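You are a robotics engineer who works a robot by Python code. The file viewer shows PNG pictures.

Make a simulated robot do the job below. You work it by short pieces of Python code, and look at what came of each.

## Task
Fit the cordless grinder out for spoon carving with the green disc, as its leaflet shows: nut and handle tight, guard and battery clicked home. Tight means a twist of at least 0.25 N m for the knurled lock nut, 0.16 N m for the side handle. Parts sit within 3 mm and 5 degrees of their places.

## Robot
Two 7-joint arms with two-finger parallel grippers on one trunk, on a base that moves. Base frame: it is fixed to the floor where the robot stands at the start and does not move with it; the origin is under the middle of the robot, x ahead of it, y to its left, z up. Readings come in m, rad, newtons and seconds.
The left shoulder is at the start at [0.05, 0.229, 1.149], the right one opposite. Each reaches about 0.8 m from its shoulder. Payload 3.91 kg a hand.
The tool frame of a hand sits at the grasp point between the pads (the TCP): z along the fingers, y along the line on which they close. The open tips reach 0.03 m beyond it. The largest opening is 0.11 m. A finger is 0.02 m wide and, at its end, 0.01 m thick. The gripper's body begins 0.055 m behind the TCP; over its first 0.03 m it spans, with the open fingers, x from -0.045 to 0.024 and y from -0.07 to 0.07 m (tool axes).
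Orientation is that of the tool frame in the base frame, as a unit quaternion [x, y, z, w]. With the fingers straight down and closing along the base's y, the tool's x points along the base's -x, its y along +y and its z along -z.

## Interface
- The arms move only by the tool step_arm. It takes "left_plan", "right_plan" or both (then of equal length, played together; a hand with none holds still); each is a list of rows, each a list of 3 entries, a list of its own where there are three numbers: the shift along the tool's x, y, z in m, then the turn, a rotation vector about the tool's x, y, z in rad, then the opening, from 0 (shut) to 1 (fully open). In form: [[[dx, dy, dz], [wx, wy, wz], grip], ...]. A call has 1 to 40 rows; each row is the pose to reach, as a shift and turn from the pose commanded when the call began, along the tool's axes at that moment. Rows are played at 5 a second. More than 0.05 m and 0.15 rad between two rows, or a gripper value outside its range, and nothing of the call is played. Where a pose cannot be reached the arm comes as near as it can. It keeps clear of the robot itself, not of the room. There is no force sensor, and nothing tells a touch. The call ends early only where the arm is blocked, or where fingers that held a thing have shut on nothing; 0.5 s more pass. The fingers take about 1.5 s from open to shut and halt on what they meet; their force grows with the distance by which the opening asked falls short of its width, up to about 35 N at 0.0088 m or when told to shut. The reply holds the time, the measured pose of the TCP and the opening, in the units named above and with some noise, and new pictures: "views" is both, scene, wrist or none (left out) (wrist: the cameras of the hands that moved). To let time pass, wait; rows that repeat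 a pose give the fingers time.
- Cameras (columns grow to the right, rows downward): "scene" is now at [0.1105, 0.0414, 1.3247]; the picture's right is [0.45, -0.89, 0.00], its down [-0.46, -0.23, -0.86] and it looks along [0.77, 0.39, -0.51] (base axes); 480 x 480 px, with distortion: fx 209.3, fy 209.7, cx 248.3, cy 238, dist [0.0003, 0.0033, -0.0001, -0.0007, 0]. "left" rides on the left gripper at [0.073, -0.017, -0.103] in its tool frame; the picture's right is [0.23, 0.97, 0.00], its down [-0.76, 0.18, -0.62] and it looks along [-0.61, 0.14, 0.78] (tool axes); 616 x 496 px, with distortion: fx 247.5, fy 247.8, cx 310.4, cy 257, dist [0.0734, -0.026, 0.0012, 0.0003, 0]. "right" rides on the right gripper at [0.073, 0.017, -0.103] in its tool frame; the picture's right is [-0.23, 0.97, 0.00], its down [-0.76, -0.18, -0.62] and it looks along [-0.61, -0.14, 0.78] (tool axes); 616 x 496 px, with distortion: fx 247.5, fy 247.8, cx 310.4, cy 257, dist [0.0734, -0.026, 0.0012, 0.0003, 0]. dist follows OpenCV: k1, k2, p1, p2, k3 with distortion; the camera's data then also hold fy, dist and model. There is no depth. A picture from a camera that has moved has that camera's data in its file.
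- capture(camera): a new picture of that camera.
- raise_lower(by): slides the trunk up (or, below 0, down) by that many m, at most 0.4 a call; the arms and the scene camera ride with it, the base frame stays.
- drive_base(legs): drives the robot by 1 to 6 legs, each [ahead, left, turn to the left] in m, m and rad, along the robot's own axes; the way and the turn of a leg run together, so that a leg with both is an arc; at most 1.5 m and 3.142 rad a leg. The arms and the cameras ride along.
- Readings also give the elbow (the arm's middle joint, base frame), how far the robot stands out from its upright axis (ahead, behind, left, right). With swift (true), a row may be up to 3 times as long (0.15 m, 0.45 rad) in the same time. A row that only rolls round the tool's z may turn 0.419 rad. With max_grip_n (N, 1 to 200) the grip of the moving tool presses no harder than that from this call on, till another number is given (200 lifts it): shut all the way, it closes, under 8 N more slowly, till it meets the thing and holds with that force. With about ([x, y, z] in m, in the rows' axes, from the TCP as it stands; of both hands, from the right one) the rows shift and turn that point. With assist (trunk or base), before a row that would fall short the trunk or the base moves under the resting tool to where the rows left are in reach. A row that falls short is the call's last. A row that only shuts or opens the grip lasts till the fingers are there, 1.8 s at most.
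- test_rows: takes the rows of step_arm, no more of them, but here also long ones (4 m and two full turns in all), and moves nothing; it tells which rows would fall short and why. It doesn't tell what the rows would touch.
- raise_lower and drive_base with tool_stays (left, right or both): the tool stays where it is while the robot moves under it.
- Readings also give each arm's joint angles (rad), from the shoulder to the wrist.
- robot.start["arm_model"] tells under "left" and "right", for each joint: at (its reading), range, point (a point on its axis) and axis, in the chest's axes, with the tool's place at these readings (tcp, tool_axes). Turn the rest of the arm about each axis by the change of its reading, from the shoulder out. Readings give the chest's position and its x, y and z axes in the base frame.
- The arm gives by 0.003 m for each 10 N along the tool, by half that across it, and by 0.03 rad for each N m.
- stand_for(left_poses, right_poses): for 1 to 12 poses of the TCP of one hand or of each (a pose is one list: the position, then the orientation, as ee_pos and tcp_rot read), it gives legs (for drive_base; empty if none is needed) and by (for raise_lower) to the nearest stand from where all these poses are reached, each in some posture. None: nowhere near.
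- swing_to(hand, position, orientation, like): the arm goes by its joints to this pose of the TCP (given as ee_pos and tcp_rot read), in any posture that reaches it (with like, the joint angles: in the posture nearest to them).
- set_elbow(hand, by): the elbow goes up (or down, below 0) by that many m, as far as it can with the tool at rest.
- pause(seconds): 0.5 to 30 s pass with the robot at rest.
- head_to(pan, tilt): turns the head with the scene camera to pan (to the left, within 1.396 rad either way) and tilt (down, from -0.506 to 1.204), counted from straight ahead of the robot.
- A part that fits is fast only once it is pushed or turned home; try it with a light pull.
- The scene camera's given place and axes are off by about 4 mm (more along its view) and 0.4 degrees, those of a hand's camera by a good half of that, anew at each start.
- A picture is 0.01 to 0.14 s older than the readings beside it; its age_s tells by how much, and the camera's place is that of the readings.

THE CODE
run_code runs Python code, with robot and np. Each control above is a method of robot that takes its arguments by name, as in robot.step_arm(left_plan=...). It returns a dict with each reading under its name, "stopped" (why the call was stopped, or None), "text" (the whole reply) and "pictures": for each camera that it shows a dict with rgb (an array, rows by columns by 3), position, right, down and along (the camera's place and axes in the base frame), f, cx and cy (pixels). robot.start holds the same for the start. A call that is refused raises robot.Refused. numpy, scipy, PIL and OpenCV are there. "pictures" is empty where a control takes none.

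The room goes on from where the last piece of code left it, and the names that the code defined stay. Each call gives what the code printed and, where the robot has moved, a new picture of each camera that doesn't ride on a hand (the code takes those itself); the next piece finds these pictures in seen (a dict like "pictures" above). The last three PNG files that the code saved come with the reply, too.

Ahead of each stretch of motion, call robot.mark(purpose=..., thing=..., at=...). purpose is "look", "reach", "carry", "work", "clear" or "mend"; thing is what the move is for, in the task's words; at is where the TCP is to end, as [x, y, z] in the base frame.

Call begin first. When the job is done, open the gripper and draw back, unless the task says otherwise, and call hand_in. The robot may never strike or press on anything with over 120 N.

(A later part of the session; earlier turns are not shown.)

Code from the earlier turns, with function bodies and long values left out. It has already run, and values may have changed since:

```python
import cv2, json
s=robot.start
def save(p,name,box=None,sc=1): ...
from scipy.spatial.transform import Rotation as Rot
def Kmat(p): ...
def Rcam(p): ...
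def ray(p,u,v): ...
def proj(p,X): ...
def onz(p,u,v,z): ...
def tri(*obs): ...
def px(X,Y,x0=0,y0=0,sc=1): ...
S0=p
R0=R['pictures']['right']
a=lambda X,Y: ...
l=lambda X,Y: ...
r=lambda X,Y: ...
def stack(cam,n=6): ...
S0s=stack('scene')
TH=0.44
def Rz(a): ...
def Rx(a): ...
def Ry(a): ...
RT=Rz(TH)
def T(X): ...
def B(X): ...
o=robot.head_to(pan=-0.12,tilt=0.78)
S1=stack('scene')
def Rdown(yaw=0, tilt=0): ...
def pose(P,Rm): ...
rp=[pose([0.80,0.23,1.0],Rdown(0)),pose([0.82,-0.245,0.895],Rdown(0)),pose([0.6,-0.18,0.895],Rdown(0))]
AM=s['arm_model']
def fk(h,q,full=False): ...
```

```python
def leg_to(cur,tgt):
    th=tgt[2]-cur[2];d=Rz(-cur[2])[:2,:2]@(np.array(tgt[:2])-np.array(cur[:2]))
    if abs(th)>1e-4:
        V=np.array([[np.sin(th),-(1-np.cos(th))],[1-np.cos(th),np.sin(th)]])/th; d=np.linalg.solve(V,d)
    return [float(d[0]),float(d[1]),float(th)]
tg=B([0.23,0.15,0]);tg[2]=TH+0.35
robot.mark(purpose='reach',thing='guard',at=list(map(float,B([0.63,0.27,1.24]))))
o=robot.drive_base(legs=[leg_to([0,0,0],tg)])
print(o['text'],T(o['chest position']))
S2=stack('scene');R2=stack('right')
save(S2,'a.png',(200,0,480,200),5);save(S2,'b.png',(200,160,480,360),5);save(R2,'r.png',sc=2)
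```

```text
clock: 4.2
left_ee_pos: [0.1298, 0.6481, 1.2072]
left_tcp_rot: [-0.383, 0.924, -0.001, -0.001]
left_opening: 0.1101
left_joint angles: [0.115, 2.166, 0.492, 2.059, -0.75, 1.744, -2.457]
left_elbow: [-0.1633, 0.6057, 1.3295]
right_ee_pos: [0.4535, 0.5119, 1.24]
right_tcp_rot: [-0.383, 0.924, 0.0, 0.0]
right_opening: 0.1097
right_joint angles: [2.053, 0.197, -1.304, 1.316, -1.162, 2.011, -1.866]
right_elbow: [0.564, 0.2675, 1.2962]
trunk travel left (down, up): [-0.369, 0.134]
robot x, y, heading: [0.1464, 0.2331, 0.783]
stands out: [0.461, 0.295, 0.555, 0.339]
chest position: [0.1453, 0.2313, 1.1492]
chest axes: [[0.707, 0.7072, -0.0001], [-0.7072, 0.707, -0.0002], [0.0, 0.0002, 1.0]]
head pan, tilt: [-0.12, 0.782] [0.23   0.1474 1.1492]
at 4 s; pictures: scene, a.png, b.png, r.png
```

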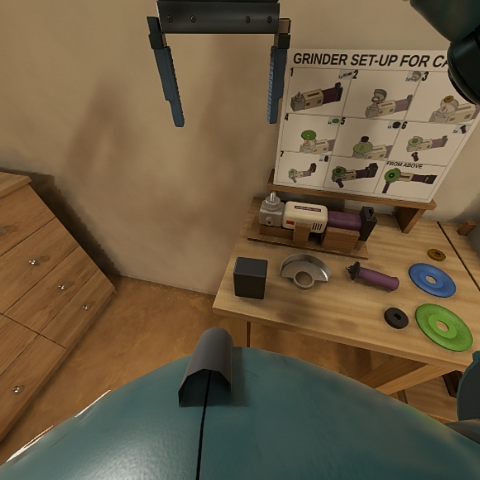

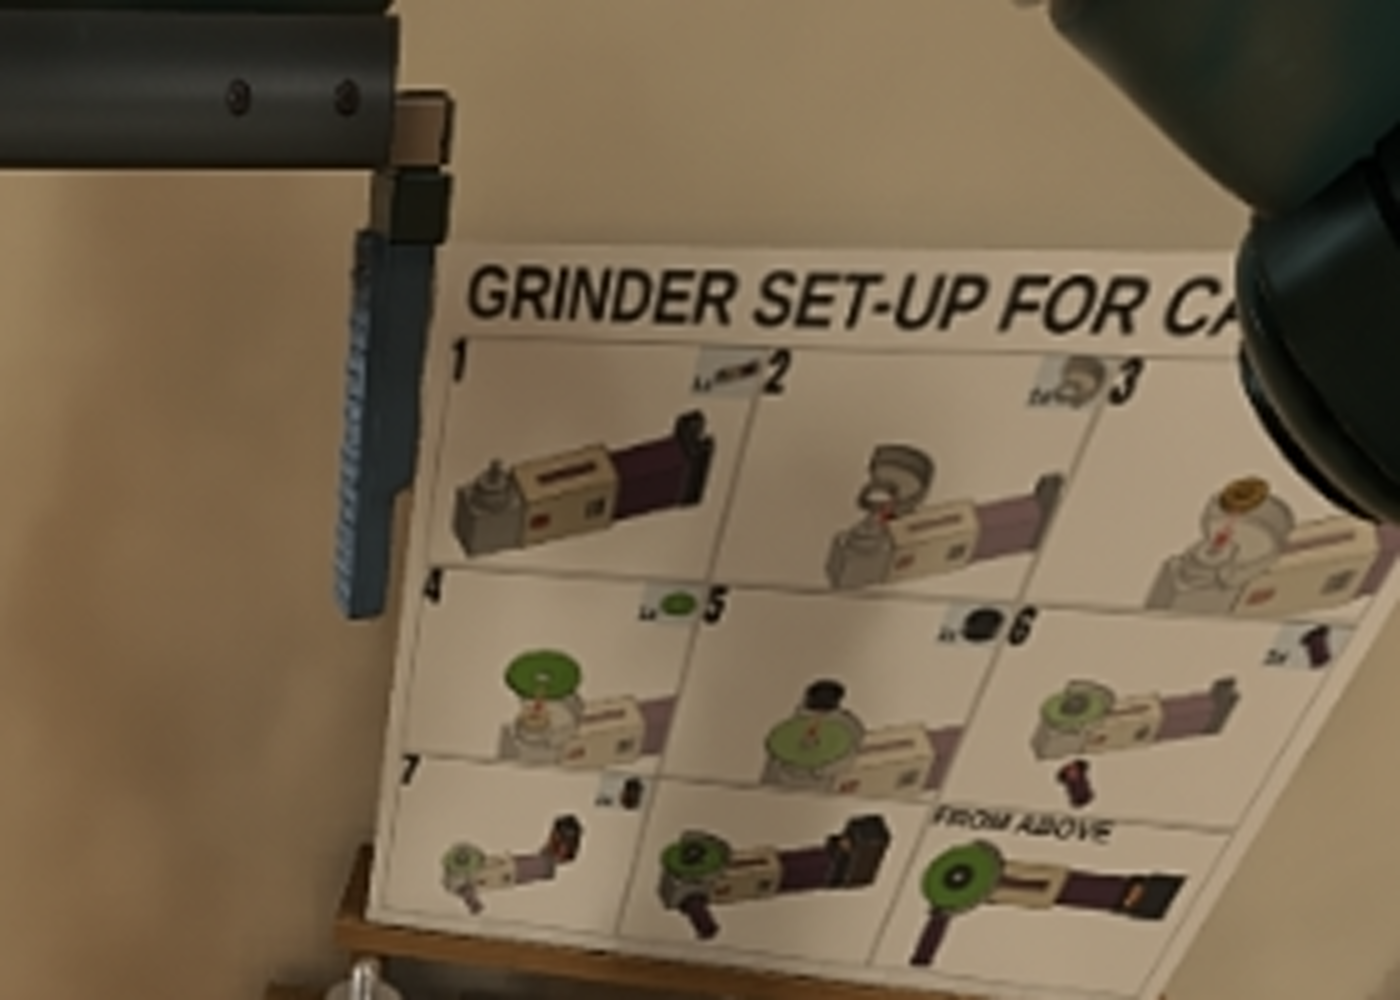

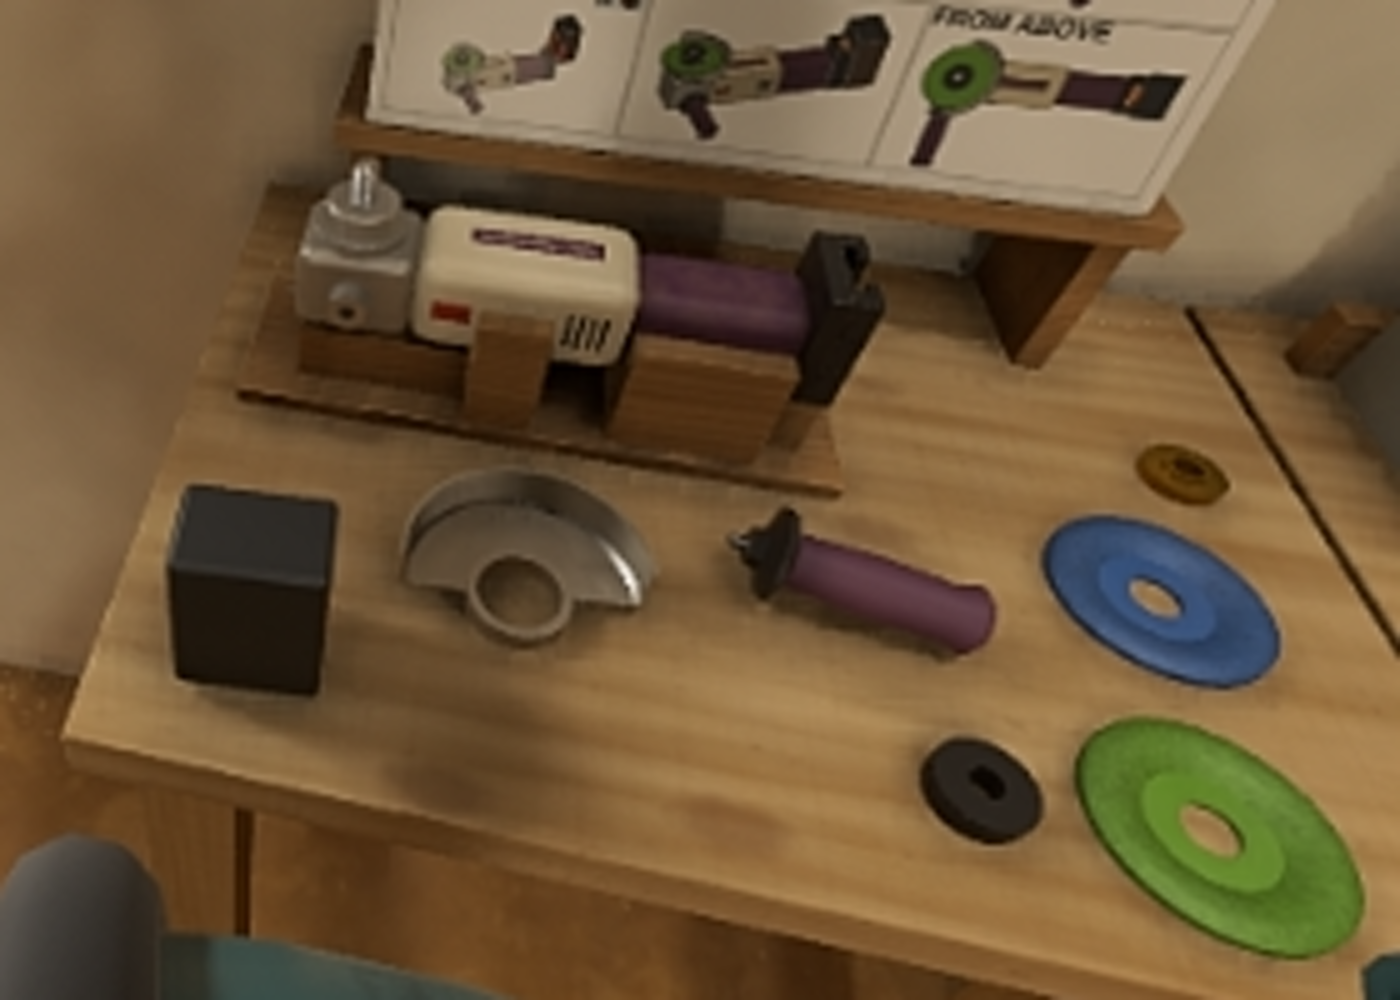

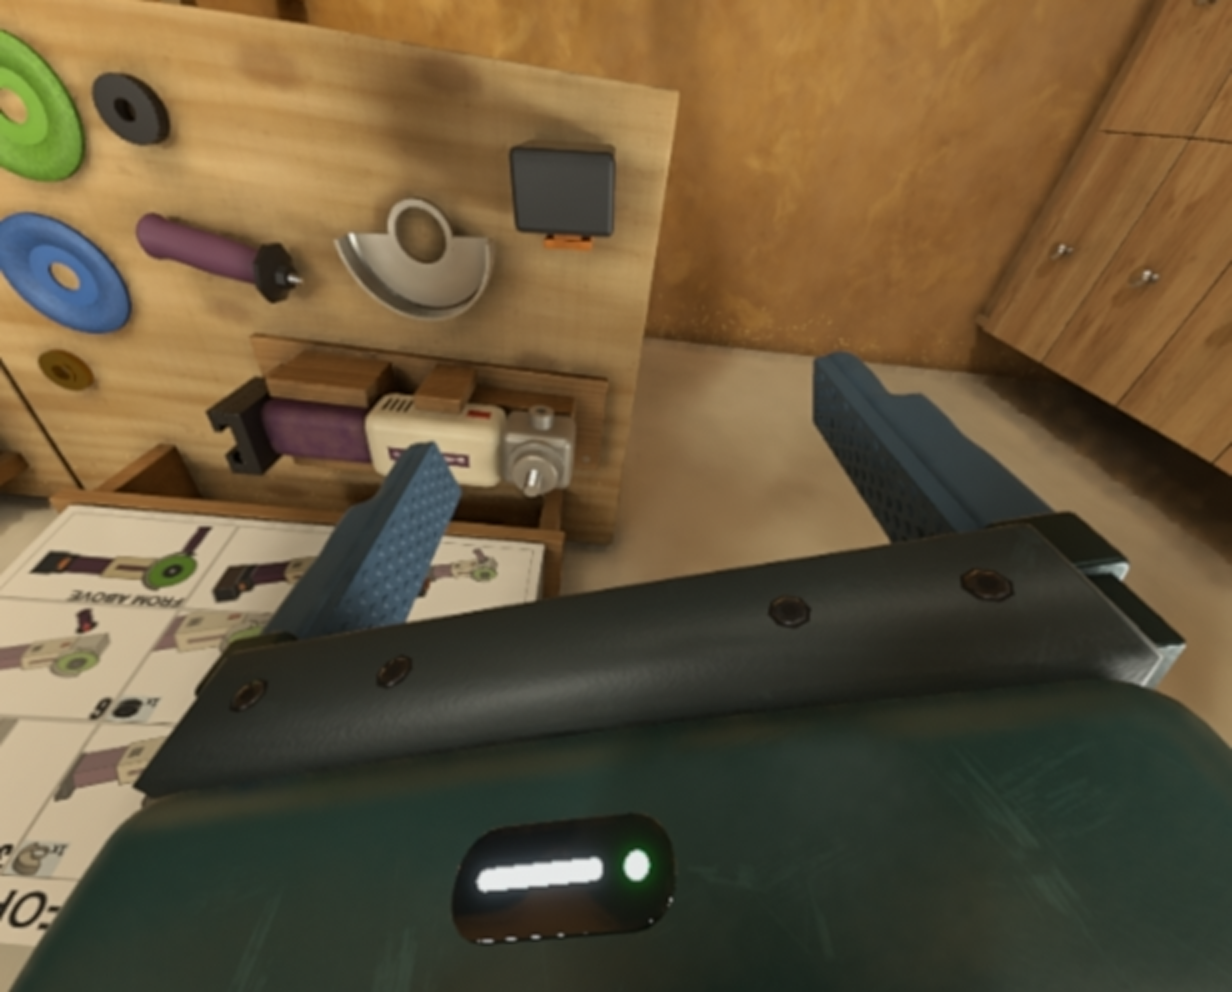

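```python
s1a=lambda X,Y:(S1,*px(X,Y,0,35,7)); s1b=lambda X,Y:(S1,*px(X,Y,0,165,6))
s2a=lambda X,Y:(S2,*px(X,Y,200,0,5)); s2b=lambda X,Y:(S2,*px(X,Y,200,160,5)); r2=lambda X,Y:(R2,*px(X,Y,sc=2))
def triT(*o):
    X,e=tri(*o);return T(X),e
LTL=triT(a(247,45),s2a(440,242));LBL=triT(a(281,460),s2a(369,918));LBR=triT(a(799,468),s1a(1140,848),s2b(1155,214),r2(71,506));LTR=triT(a(839,48),s1a(888,52))
print(LTL,LBL,LBR,LTR,sep='\n')
print('spindle tip',triT(a(262,483),s1b(68,178),s2b(366,163),r2(532,490)))
print('hole',triT(a(261,585),s1b(172,345),s2b(346,313)))
print('corner',triT(a(30,903),s2b(63,737),r2(678,92)))
print('green',triT(a(845,828),s1b(1187,358),s2b(1211,829)))
print('blue',triT(a(840,709),s1b(1139,231),s2b(1155,597),r2(64,276)))
def rect(p,O,ex,ey,w,h,res):
    xs=(np.arange(int(w/res))+.5)*res;ys=(np.arange(int(h/res))+.5)*res
    G=np.array(O)[None,None]+xs[None,:,None]*np.array(ex)+ys[:,None,None]*np.array(ey)
    Xc=(B(G.reshape(-1,3))-np.array(p['position']))@Rcam(p)
    x=Xc[:,0]/Xc[:,2];y=Xc[:,1]/Xc[:,2];k1,k2,p1,p2,k3=p['dist'];r2_=x*x+y*y;g=1+k1*r2_+k2*r2_**2
    u=p['f']*(x*g+2*p1*x*y+p2*(r2_+2*x*x))+p['cx'];v=p['fy']*(y*g+p1*(r2_+2*y*y)+2*p2*x*y)+p['cy']
    bad=(Xc[:,2]<=0)|(r2_>3.5);u[bad]=-10
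    return cv2.remap(p['rgb'],u.reshape(len(ys),-1).astype(np.float32),v.reshape(len(ys),-1).astype(np.float32),cv2.INTER_CUBIC)
ex=LBR[0]-LBL[0];W=np.linalg.norm(ex);ex/=W;ey=LBL[0]-LTL[0];ey-=ex*(ex@ey);H=np.linalg.norm(ey);ey/=H;print(W,H,ex,ey)
O=LBR[0]-ex*0.3-ey*0.11
save(np.vstack([rect(q,O,ex,ey,0.3,0.11,0.00025) for q in(S1,S2,R2)]),'a.png')
```

```text
(array([0.9585, 0.2295, 1.2757]), array([0.001, 0.001]))
(array([0.8928, 0.2267, 0.9833]), array([0.0001, 0.0001]))
(array([ 0.8914, -0.1894,  0.9811]), array([0.0014, 0.001 , 0.0008, 0.003 ]))
(array([ 0.9741, -0.1972,  1.2758]), array([0.001, 0.001]))
spindle tip (array([0.8103, 0.2163, 1.0023]), array([0.0019, 0.0037, 0.0032, 0.0018]))
hole (array([0.7753, 0.2173, 0.9345]), array([0.0015, 0.0027, 0.002 ]))
corner (array([0.5427, 0.3047, 0.855 ]), array([0.0007, 0.0022, 0.0018]))
green (array([ 0.6135, -0.1858,  0.8592]), array([0.0015, 0.0031, 0.0028]))
blue (array([ 0.7329, -0.2051,  0.8622]), array([0.0015, 0.0032, 0.0026, 0.0029]))
0.41614079722246755 0.29976393942879465 [-0.0034 -1.     -0.0051] [-0.2193  0.0057 -0.9756]
at 4 s; pictures: a.png
```

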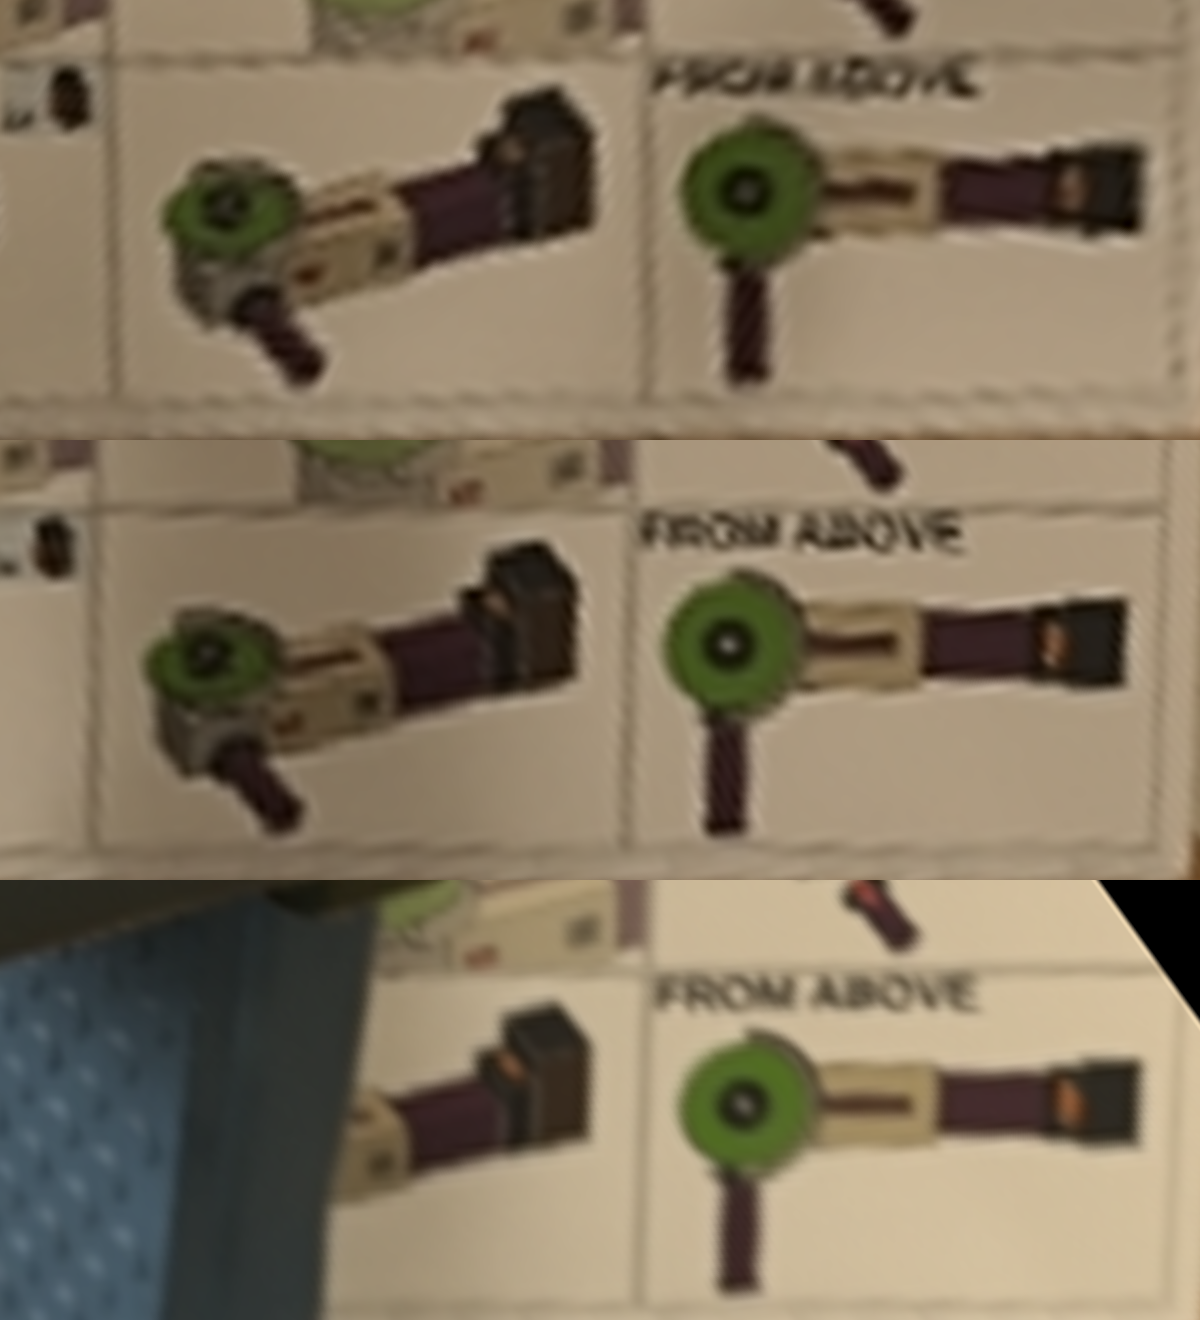

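```python
def top(p,c,z,half=0.08,res=0.0002,grid=0.01):
    im=rect(p,[c[0]+half,c[1]+half,z],[0,-1,0],[-1,0,0],2*half,2*half,res).copy()
    if grid:
        ov=im.copy()
        for k in range(int(np.ceil((c[0]-half)/grid)),int(np.floor((c[0]+half)/grid))+1):
            y=int(round((c[0]+half-k*grid)/res));cv2.line(ov,(0,y),(im.shape[1],y),(0,255,255),1)
        for k in range(int(np.ceil((c[1]-half)/grid)),int(np.floor((c[1]+half)/grid))+1):
            x=int(round((c[1]+half-k*grid)/res));cv2.line(ov,(x,0),(x,im.shape[0]),(0,255,255),1)
        im=cv2.addWeighted(im,.78,ov,.22,0)
        for k in range(int(np.ceil((c[0]-half)/grid)),int(np.floor((c[0]+half)/grid))+1):
            cv2.putText(im,'%d'%round(k*grid*1000),(0,int(round((c[0]+half-k*grid)/res))+4),0,.4,(255,255,255),1)
        for k in range(int(np.ceil((c[1]-half)/grid)),int(np.floor((c[1]+half)/grid))+1):
            cv2.putText(im,'%d'%round(k*grid*1000),(int(round((c[1]+half-k*grid)/res))-12,12),0,.4,(255,255,255),1)
    return im
print('ring',triT(a(392,762),s1b(553,514),s2b(520,597),r2(420,233)))
save(np.hstack([top(R2,[0.675,0.10],0.868,res=0.00022),top(S2,[0.675,0.10],0.868,res=0.00022)]),'a.png')
save(R2,'b.png',(60,60,320,260),5)
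from scipy.optimize import least_squares
def chest(o):
    return np.array(o['chest position']),np.array(o['chest axes']).T
def ik(h,P,Rm,q0,o,w=0.002):
    cp,cR=chest(o);Pc=cR.T@(B(P)-cp);Rc=cR.T@RT@Rm;rg=np.array(AM[h]['range']);q0=np.clip(q0,rg[:,0]+1e-3,rg[:,1]-1e-3)
    def f(q):
        p_,r_=fk(h,q);return np.r_[p_-Pc,0.2*Rot.from_matrix(r_@Rc.T).as_rotvec(),w*(q-q0)]
    r_=least_squares(f,q0,bounds=(rg[:,0],rg[:,1]));el=T(cR@fk(h,r_.x,True)[2][3]+cp)
    return r_.x,round(float(np.linalg.norm(r_.fun[:6])),4),el
for P,y in(([0.68,0.1,1.03],1.5),([0.68,0.1,0.89],1.5),([0.81,0.2,1.0],0),([0.83,-0.245,0.89],-0.5),([0.613,-0.186,0.89],0)):
    print(ik('right',P,Rdown(y),[1.3,0.6,-1.0,1.5,1.2,-1.5,0],o))
```

```text
ring (array([0.6555, 0.107 , 0.8702]), array([0.0012, 0.0028, 0.0018, 0.001 ]))
(array([ 1.3414,  0.8089, -1.0505,  1.9905,  1.5661, -1.9557, -0.0151]), 0.0, array([ 0.6362, -0.1754,  1.1074]))
(array([ 1.0842,  0.8506, -1.2124,  1.9917,  1.2753, -1.6794, -0.0867]), 0.0, array([ 0.6141, -0.1922,  1.0533]))
(array([ 1.3486,  0.3676, -1.0274,  1.2287,  1.2002, -1.9198,  1.0832]), 0.0, array([ 0.6601, -0.0425,  1.0942]))
(array([ 0.997 ,  1.313 , -1.0483,  1.2509,  1.45  , -1.4933,  0.7509]), 0.0, array([ 0.5354, -0.2999,  1.1057]))
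(array([ 1.1166,  1.8938, -1.4791,  2.249 ,  1.4642, -1.2175,  0.7264]), 0.0, array([ 0.3898, -0.3576,  1.1858]))
at 4 s; pictures: a.png, b.png
```

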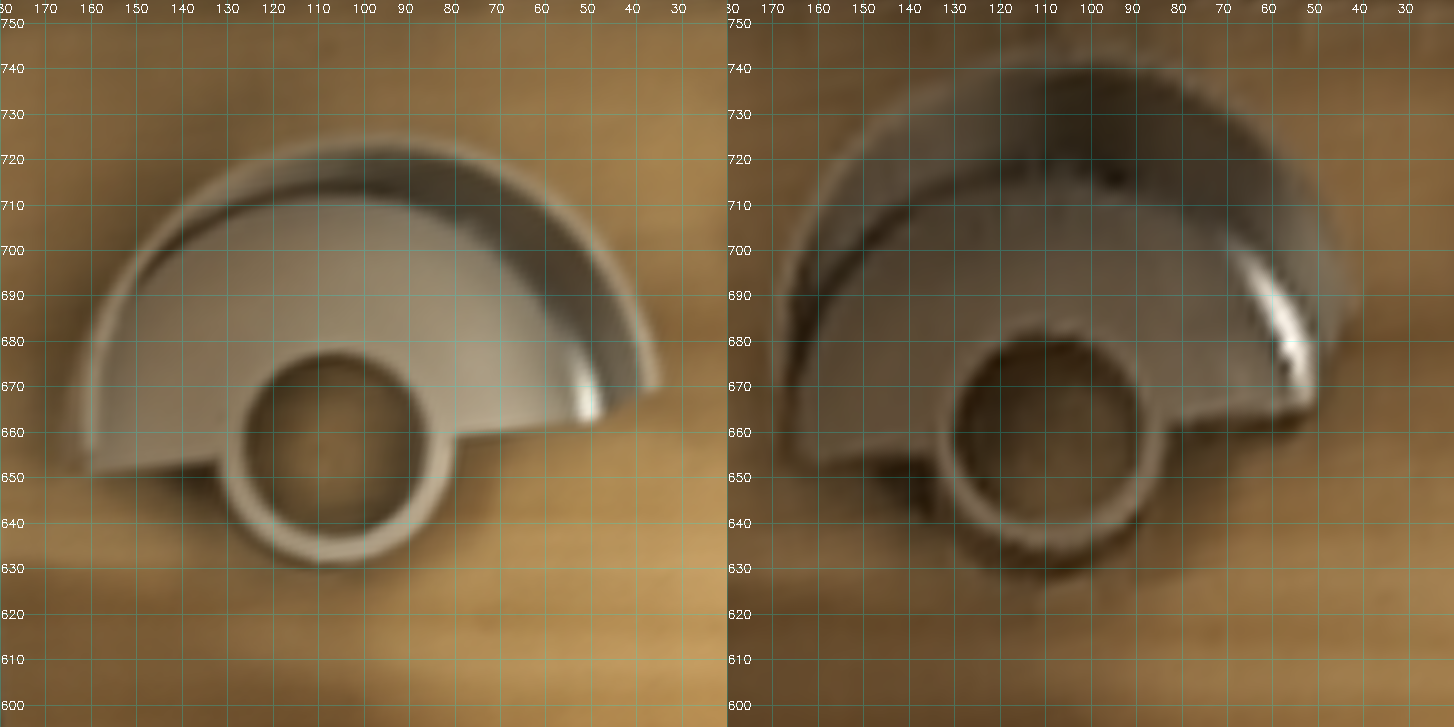

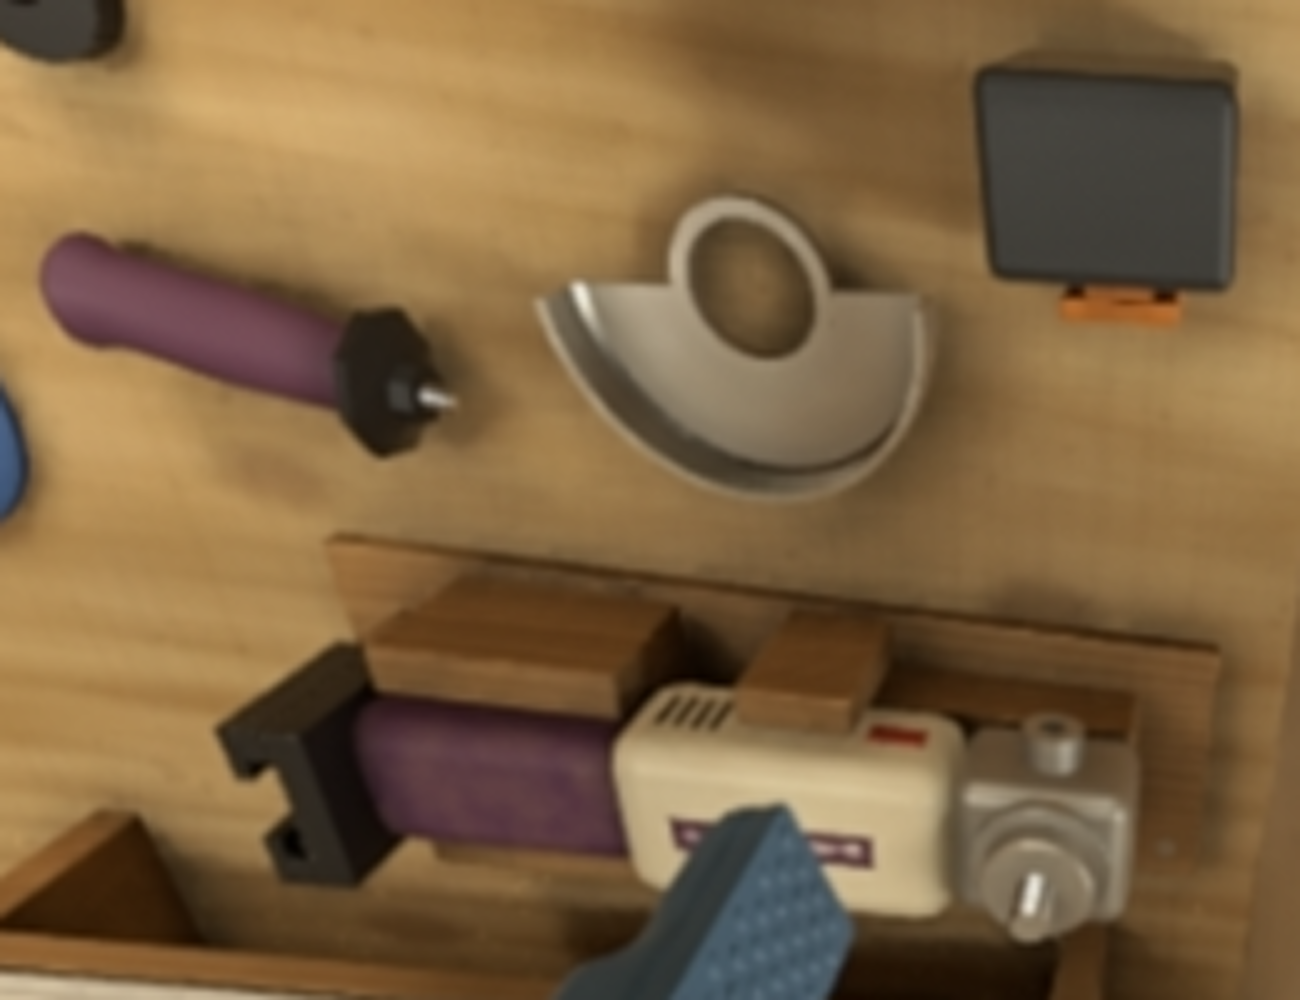

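```python
P1=[0.672,0.108,1.03];R1=Rdown(1.669)
q1,e,el=ik('right',P1,R1,[1.55,0.8,-1.4,2.0,1.5,-1.7,0],o);print(q1,e,el)
q0=np.array(o['right_joint angles']);cp,cR=chest(o)
for t in np.linspace(0,1,11):
    P,Rt,pts,_=fk('right',q0+(q1-q0)*t,True);print(T(cR@P+cp),T(cR@Rt[:,2]),T(cR@pts[5]+cp))
def cur(o,h):
    return T(o[h+'_ee_pos']),RT.T@Rot.from_quat(o[h+'_tcp_rot']).as_matrix()
def rel(P0,R0,P,Rm,g):
    return [list(map(float,R0.T@(np.array(P)-P0))),list(map(float,Rot.from_matrix(R0.T@Rm).as_rotvec())),float(g)]
print(robot.test_rows(right_plan=[rel(*cur(o,'right'),P1,R1,1),rel(*cur(o,'right'),[0.672,0.108,0.89],R1,1)])['text'])
```

```text
[ 1.5806  0.8487 -1.3448  2.0054  1.6763 -1.7791 -0.1549] 0.0 [ 0.6355 -0.1835  1.1559]
[0.6275 0.2697 1.2414] [-0.0007 -0.001  -1.    ] [0.6276 0.2698 1.4314]
[0.581  0.3159 1.2428] [-0.3205  0.3221 -0.8908] [0.6419 0.2546 1.412 ]
[0.5457 0.3488 1.2807] [-0.5709  0.5772 -0.5839] [0.6541 0.2391 1.3917]
[0.5453 0.3674 1.3367] [-0.6265  0.7589 -0.1779] [0.6643 0.2232 1.3705]
[0.5871 0.3737 1.3819] [-0.4479  0.8768  0.1746] [0.6722 0.2071 1.3488]
[0.6587 0.369  1.3897] [-0.1009  0.9381  0.3313] [0.6779 0.1907 1.3268]
[0.733  0.352  1.3473] [0.2724 0.9356 0.2245] [0.6813 0.1742 1.3047]
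[0.7804 0.3191 1.2625] [ 0.5163  0.8498 -0.1064] [0.6824 0.1576 1.2827]
[0.7823 0.2667 1.1608] [ 0.5324  0.6613 -0.5283] [0.6812 0.141  1.2612]
[0.7394 0.1945 1.0747] [ 0.3251  0.3687 -0.8708] [0.6777 0.1244 1.2402]
[0.672 0.108 1.03 ] [-0.  0. -1.] [0.672  0.1079 1.22  ]
right hand would fall short: row 1, 2 (row 1: joint 7 at its end (1 is at the shoulder); short by 0.043 m and 0.209 rad; another posture of the arm reaches the last pose; with assist the robot looks for a place from which the rows are in reach)
at 4 s; pictures: scene
```

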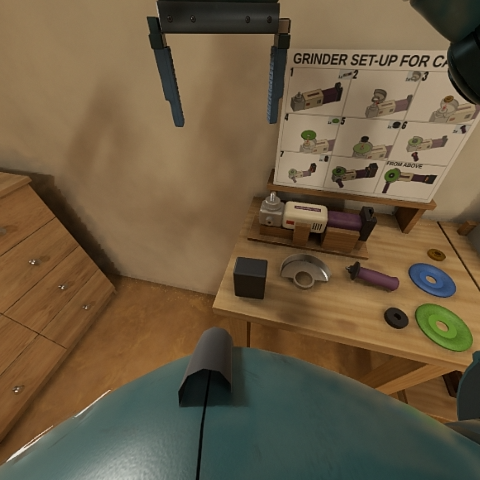

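```python
def mark(purpose,thing,P): robot.mark(purpose=purpose,thing=thing,at=list(map(float,B(P))))
mark('reach','guard',[0.673,0.108,0.89])
pp=pose(P1,R1)
o=robot.swing_to(hand='right',position=pp[:3],orientation=pp[3:],like=list(map(float,q1)))
print(o['text']);print(cur(o,'right'))
R3=stack('right');R3['o']=o;save(R3,'r.png',sc=2)
```

```text
clock: 9.6
left_ee_pos: [0.1297, 0.6482, 1.2072]
left_tcp_rot: [-0.383, 0.924, -0.001, -0.001]
left_opening: 0.1101
left_joint angles: [0.115, 2.162, 0.49, 2.063, -0.752, 1.74, -2.457]
left_elbow: [-0.1614, 0.6033, 1.3312]
right_ee_pos: [0.5615, 0.3831, 1.0308]
right_tcp_rot: [0.87, -0.494, -0.001, -0.002]
right_opening: 0.1097
right_joint angles: [1.573, 0.85, -1.337, 2.011, 1.672, -1.78, -0.152]
right_elbow: [0.6538, 0.105, 1.1541]
trunk travel left (down, up): [-0.369, 0.134]
robot x, y, heading: [0.1465, 0.2334, 0.783]
stands out: [0.472, 0.295, 0.556, 0.513]
chest position: [0.1462, 0.2316, 1.1495]
chest axes: [[0.7068, 0.7074, 0.0], [-0.7074, 0.7068, 0.0], [0.0, -0.0001, 1.0]]
head pan, tilt: [-0.12, 0.782]
(array([0.6712, 0.1074, 1.0308]), array([[ 0.0978, -0.9952,  0.0021],
       [-0.9952, -0.0978,  0.0039],
       [-0.0037, -0.0025, -1.    ]]))
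at 10 s; pictures: scene, r.png
```

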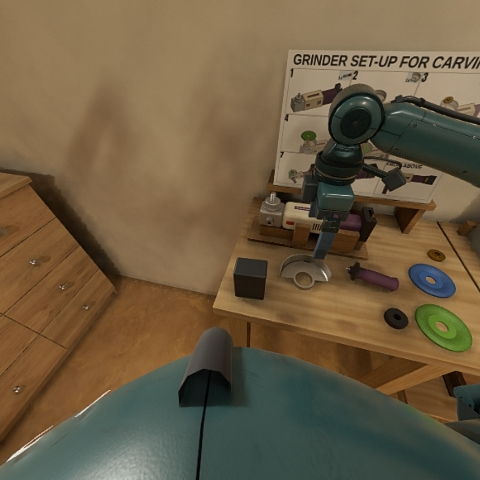

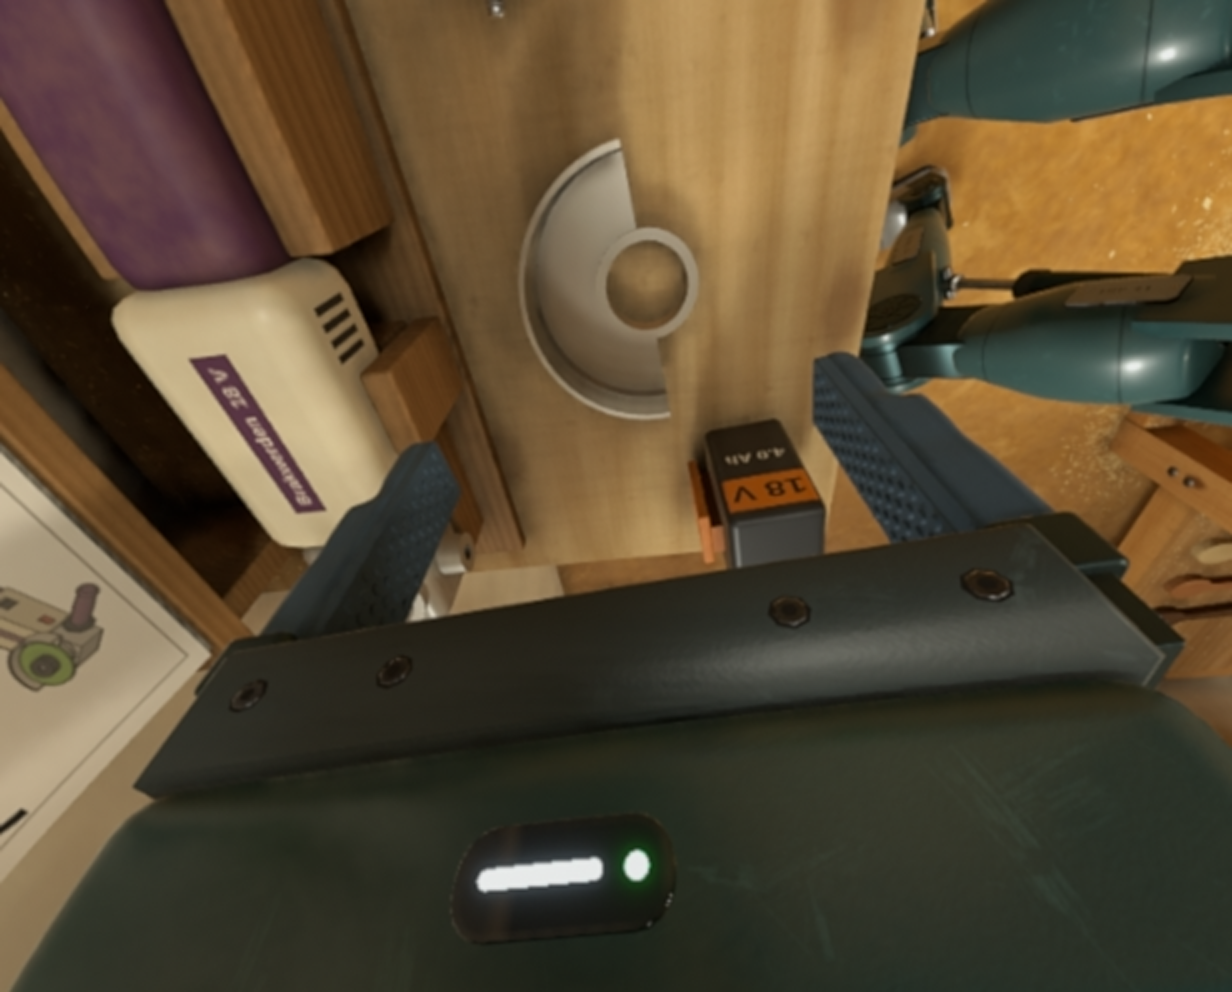

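```python
def crop(p,box,sc,pts=None,grid=10,curves=None):
    im=cv2.resize(p['rgb'][box[1]:box[3],box[0]:box[2]],None,fx=sc,fy=sc,interpolation=cv2.INTER_CUBIC)
    f=lambda uv:((np.array(uv)-box[:2]+.5)*sc-.5)
    if pts is not None:
        for uv in proj(p,B(pts)): cv2.circle(im,tuple(int(round(x)) for x in f(uv)),2,(255,0,0),-1)
    if curves is not None:
        for c in curves: cv2.polylines(im,[np.round(f(proj(p,B(c)))*8).astype(np.int32)],False,(0,255,255),1,cv2.LINE_AA,3)
    return im
def circ(c,r,n=73,Rm=np.eye(3),a0=0,a1=2*np.pi):
    t=np.linspace(a0,a1,n);return np.array(c)+np.c_[r*np.cos(t),r*np.sin(t),0*t]@Rm.T
P,Rt=cur(o,'right')
tips=np.array([[sx*.01,sy*(.0548+d),z] for sx in(-1,1) for sy in(-1,1) for d in(0,.01) for z in(.03,0,-.03)])@Rt.T+P
save(crop(R3,(130,150,530,330),3.6,tips),'a.png')
save(crop(R3,(240,55,370,220),7),'b.png')
save(crop(R2,(155,85,260,170),10),'c.png')
print(Rt.T@(T(R3['position'])-P),Rt.T@RT.T@Rcam(R3))
```

```text
[ 0.0718  0.0162 -0.1009] [[-0.2267 -0.7638 -0.6043]
 [ 0.974  -0.1767 -0.1421]
 [ 0.0018 -0.6208  0.7839]]
at 10 s; pictures: a.png, b.png, c.png
```

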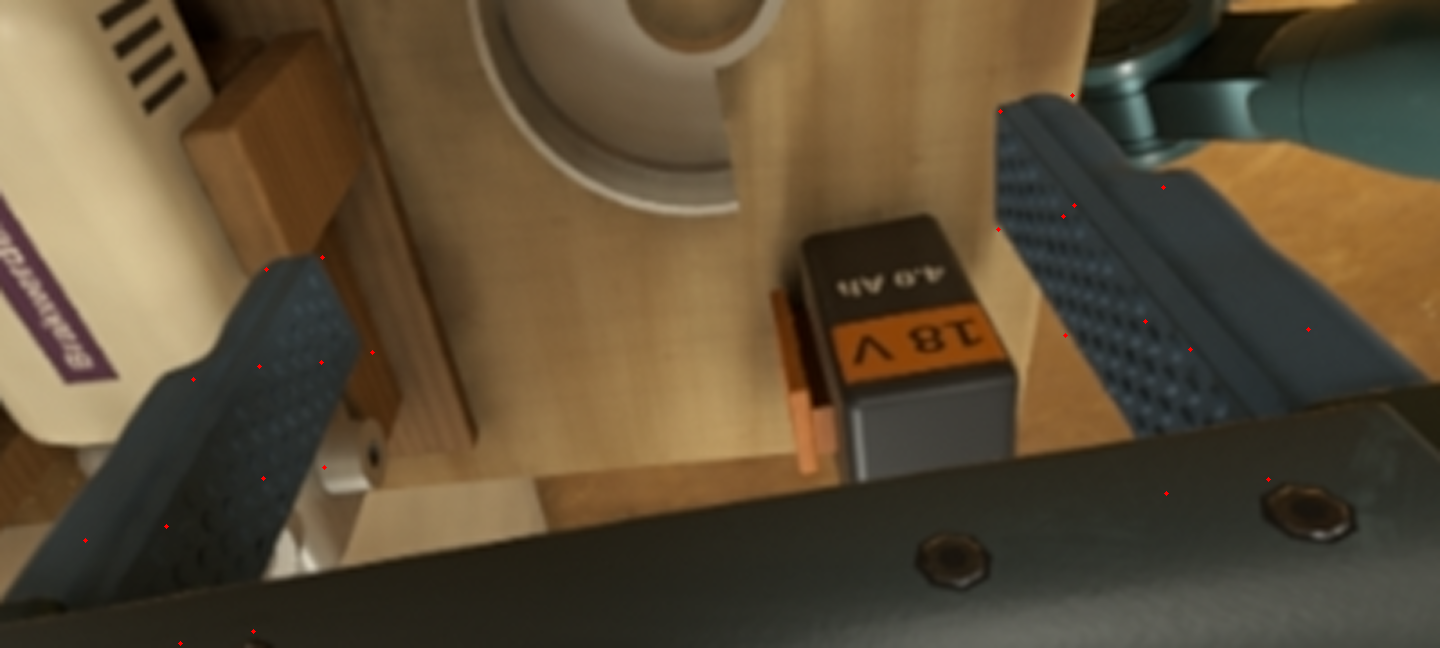

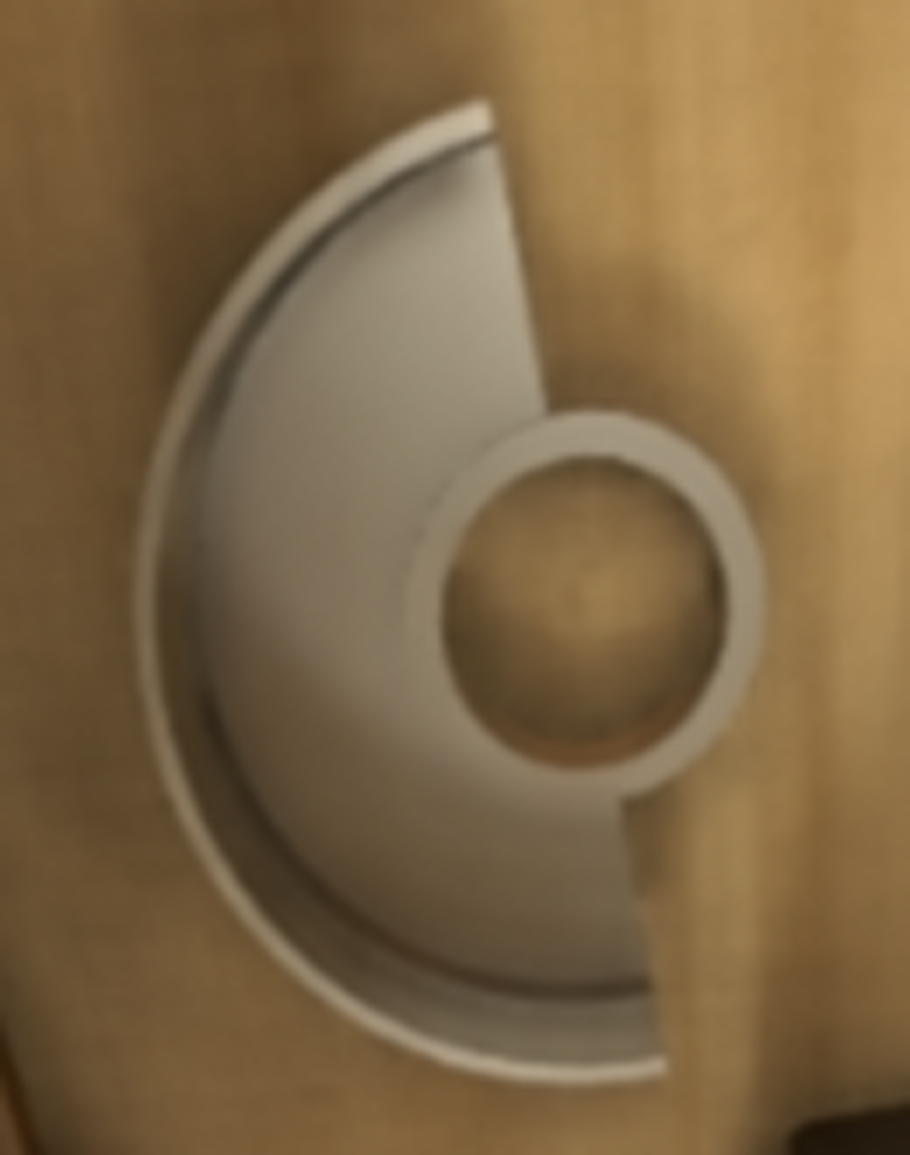

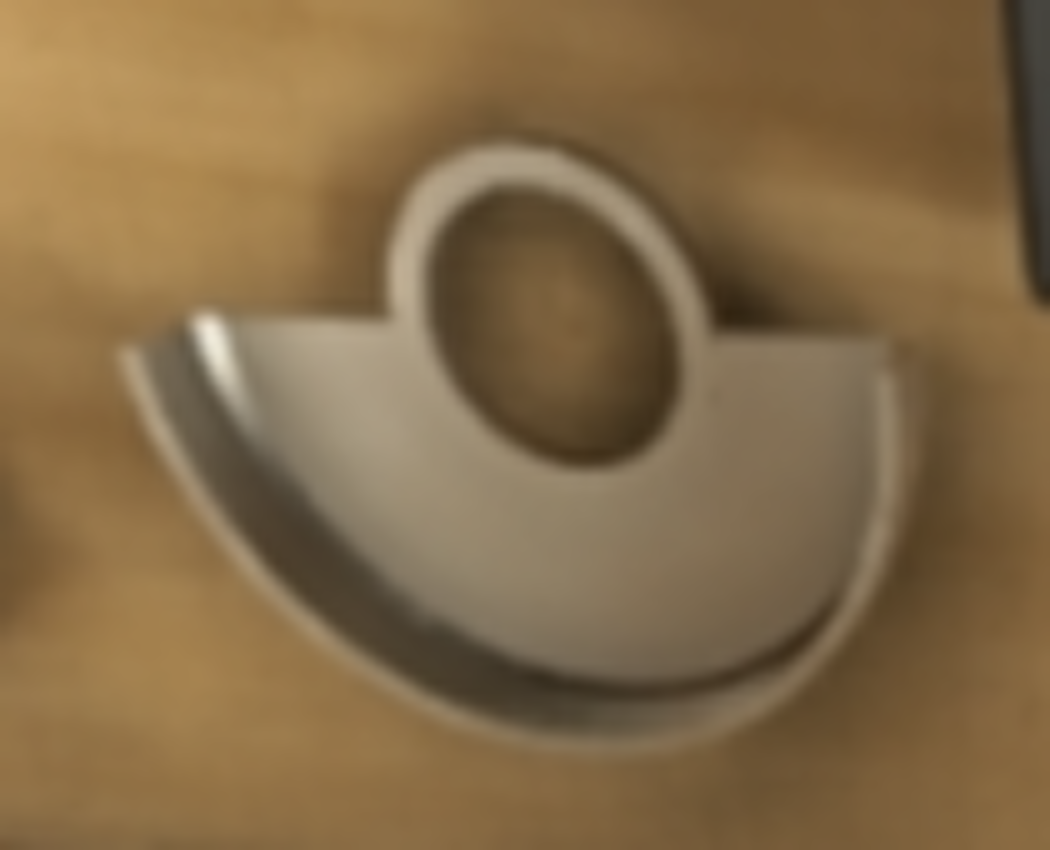

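```python
print(Rot.from_quat(s['right_tcp_rot']).as_matrix().T@(R0['position']-np.array(s['right_ee_pos'])))
g3=lambda X,Y:(R3,*px(X,Y,240,55,7));g2=lambda X,Y:(R2,*px(X,Y,155,85,10));r3=lambda X,Y:(R3,*px(X,Y,sc=2));b2=lambda X,Y:(R2,*px(X,Y,60,60,5));a3=lambda X,Y:(R3,*px(X,Y,130,150,3.6))
for n,oo in dict(e1=(g3(487,96),g2(116,350)),e2=(g3(667,1077),g2(897,368)),j1=(g3(547,412),g2(388,318)),j2=(g3(620,797),g2(712,332)),
   lab1=(r3(226,354),b2(671,820)),lab2=(r3(189,359),b2(681,851)),lab3=(a3(119,379),b2(873,835)),lab4=(a3(66,385),b2(873,868)),
   cr=(a3(472,443),b2(1219,654)),hole=(a3(374,458),b2(1056,729)),htip=(r3(497,14),b2(457,403))).items(): print(n,triT(*oo))
from scipy.ndimage import map_coordinates,gaussian_filter1d
def edges(p,C,w=2.5,sign=0,chan=None,thr=4):
    uv=proj(p,B(C));t=np.gradient(uv,axis=0);t/=np.linalg.norm(t,axis=1)[:,None];n=np.c_[t[:,1],-t[:,0]]
    if np.mean(np.sum(n*(uv-uv.mean(0)),1))<0:n=-n
    ss=np.arange(-w-1,w+1.01,.1);im=p['rgb'].astype(float)
    pts=uv[:,None]+ss[None,:,None]*n[:,None]
    pr=np.stack([map_coordinates(im[...,c],[pts[...,1],pts[...,0]],order=3,mode='nearest') for c in range(3)],-1)
    d=gaussian_filter1d(pr,3,axis=1,order=1)*10
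    g=np.linalg.norm(d,axis=2) if sign==0 else sign*(d@np.array(chan if chan is not None else [.577,.577,.577]))
    g=g[:,10:-10];k=g.argmax(1);ok=(k>0)&(k<g.shape[1]-1)&(g.max(1)>thr)
    return (uv+ss[10:-10][k][:,None]*n)[ok]
def raysT(p,uv):
    x=cv2.undistortPointsIter(np.array(uv,float).reshape(-1,1,2),Kmat(p),np.array(p['dist'],float),None,None,(3,100,1e-9))[:,0]
    return T(p['position']),T(np.c_[x,np.ones(len(x))]@Rcam(p).T)
def onzT(p,uv,z):
    o_,d=raysT(p,uv);return o_+d*((z-o_[2])/d[:,2])[:,None]
def fitc(views,c,r,fixz=False,fixr=False,it=3,a0=0,a1=2*np.pi,**kw):
    c=np.array(c,float)
    for i in range(it):
        E=[edges(p,circ(c,r,90,a0=a0,a1=a1),**kw) for p in views]
        def f(x):
            z=c[2] if fixz else x[2];rr=r if fixr else x[3]
            return np.concatenate([np.linalg.norm(onzT(p,e,z)[:,:2]-x[:2],axis=1)-rr for p,e in zip(views,E)])*1000
        q=least_squares(f,np.r_[c,r],loss='cauchy',f_scale=.3,x_scale=1e-3)
        c=np.r_[q.x[:2],c[2] if fixz else q.x[2]];r=r if fixr else q.x[3]
    return c,round(float(r),5),round(float(np.median(abs(q.fun))),3),len(q.fun)
print('ring in',fitc([R2,R3],[.656,.106,.868],.02,sign=1))
print('ring out',fitc([R2,R3],[.656,.106,.868],.026,sign=-1,a0=1.9,a1=4.6))
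print('wall',fitc([R2,R3],[.656,.106,.89],.06,sign=-1,a0=-1.4,a1=1.6,w=3))
save(crop(R2,(235,185,310,265),12),'a.png');save(crop(S2,(252,185,300,235),16),'b.png');save(crop(S0s,(178,210,218,250),20),'c.png')
```

```text
[ 0.0731  0.0176 -0.1031]
e1 (array([0.6651, 0.0429, 0.8857]), array([0.0002, 0.0002]))
e2 (array([0.6523, 0.1655, 0.8833]), array([0.0006, 0.0006]))
j1 (array([0.661 , 0.077 , 0.8607]), array([0.0007, 0.0007]))
j2 (array([0.6557, 0.1297, 0.8591]), array([0.0003, 0.0003]))
lab1 (array([0.8103, 0.0837, 0.9555]), array([0.0007, 0.0007]))
lab2 (array([0.8245, 0.0842, 0.9544]), array([0.0003, 0.0003]))
lab3 (array([0.809 , 0.1534, 0.9562]), array([0.0006, 0.0006]))
lab4 (array([0.822 , 0.1528, 0.9574]), array([0.0001, 0.0001]))
cr (array([0.7694, 0.2734, 0.8545]), array([0.0003, 0.0003]))
hole (array([0.7744, 0.2148, 0.9249]), array([0., 0.]))
htip (array([0.7042, 0.0036, 0.8731]), array([0.0001, 0.0001]))
ring in (array([0.6589, 0.1037, 0.8601]), 0.02074, 0.173, 180)
ring out (array([0.6591, 0.1039, 0.8596]), 0.02614, 0.158, 180)
wall (array([0.6591, 0.1035, 0.8856]), 0.06073, 0.149, 180)
at 10 s; pictures: a.png, b.png, c.png
```

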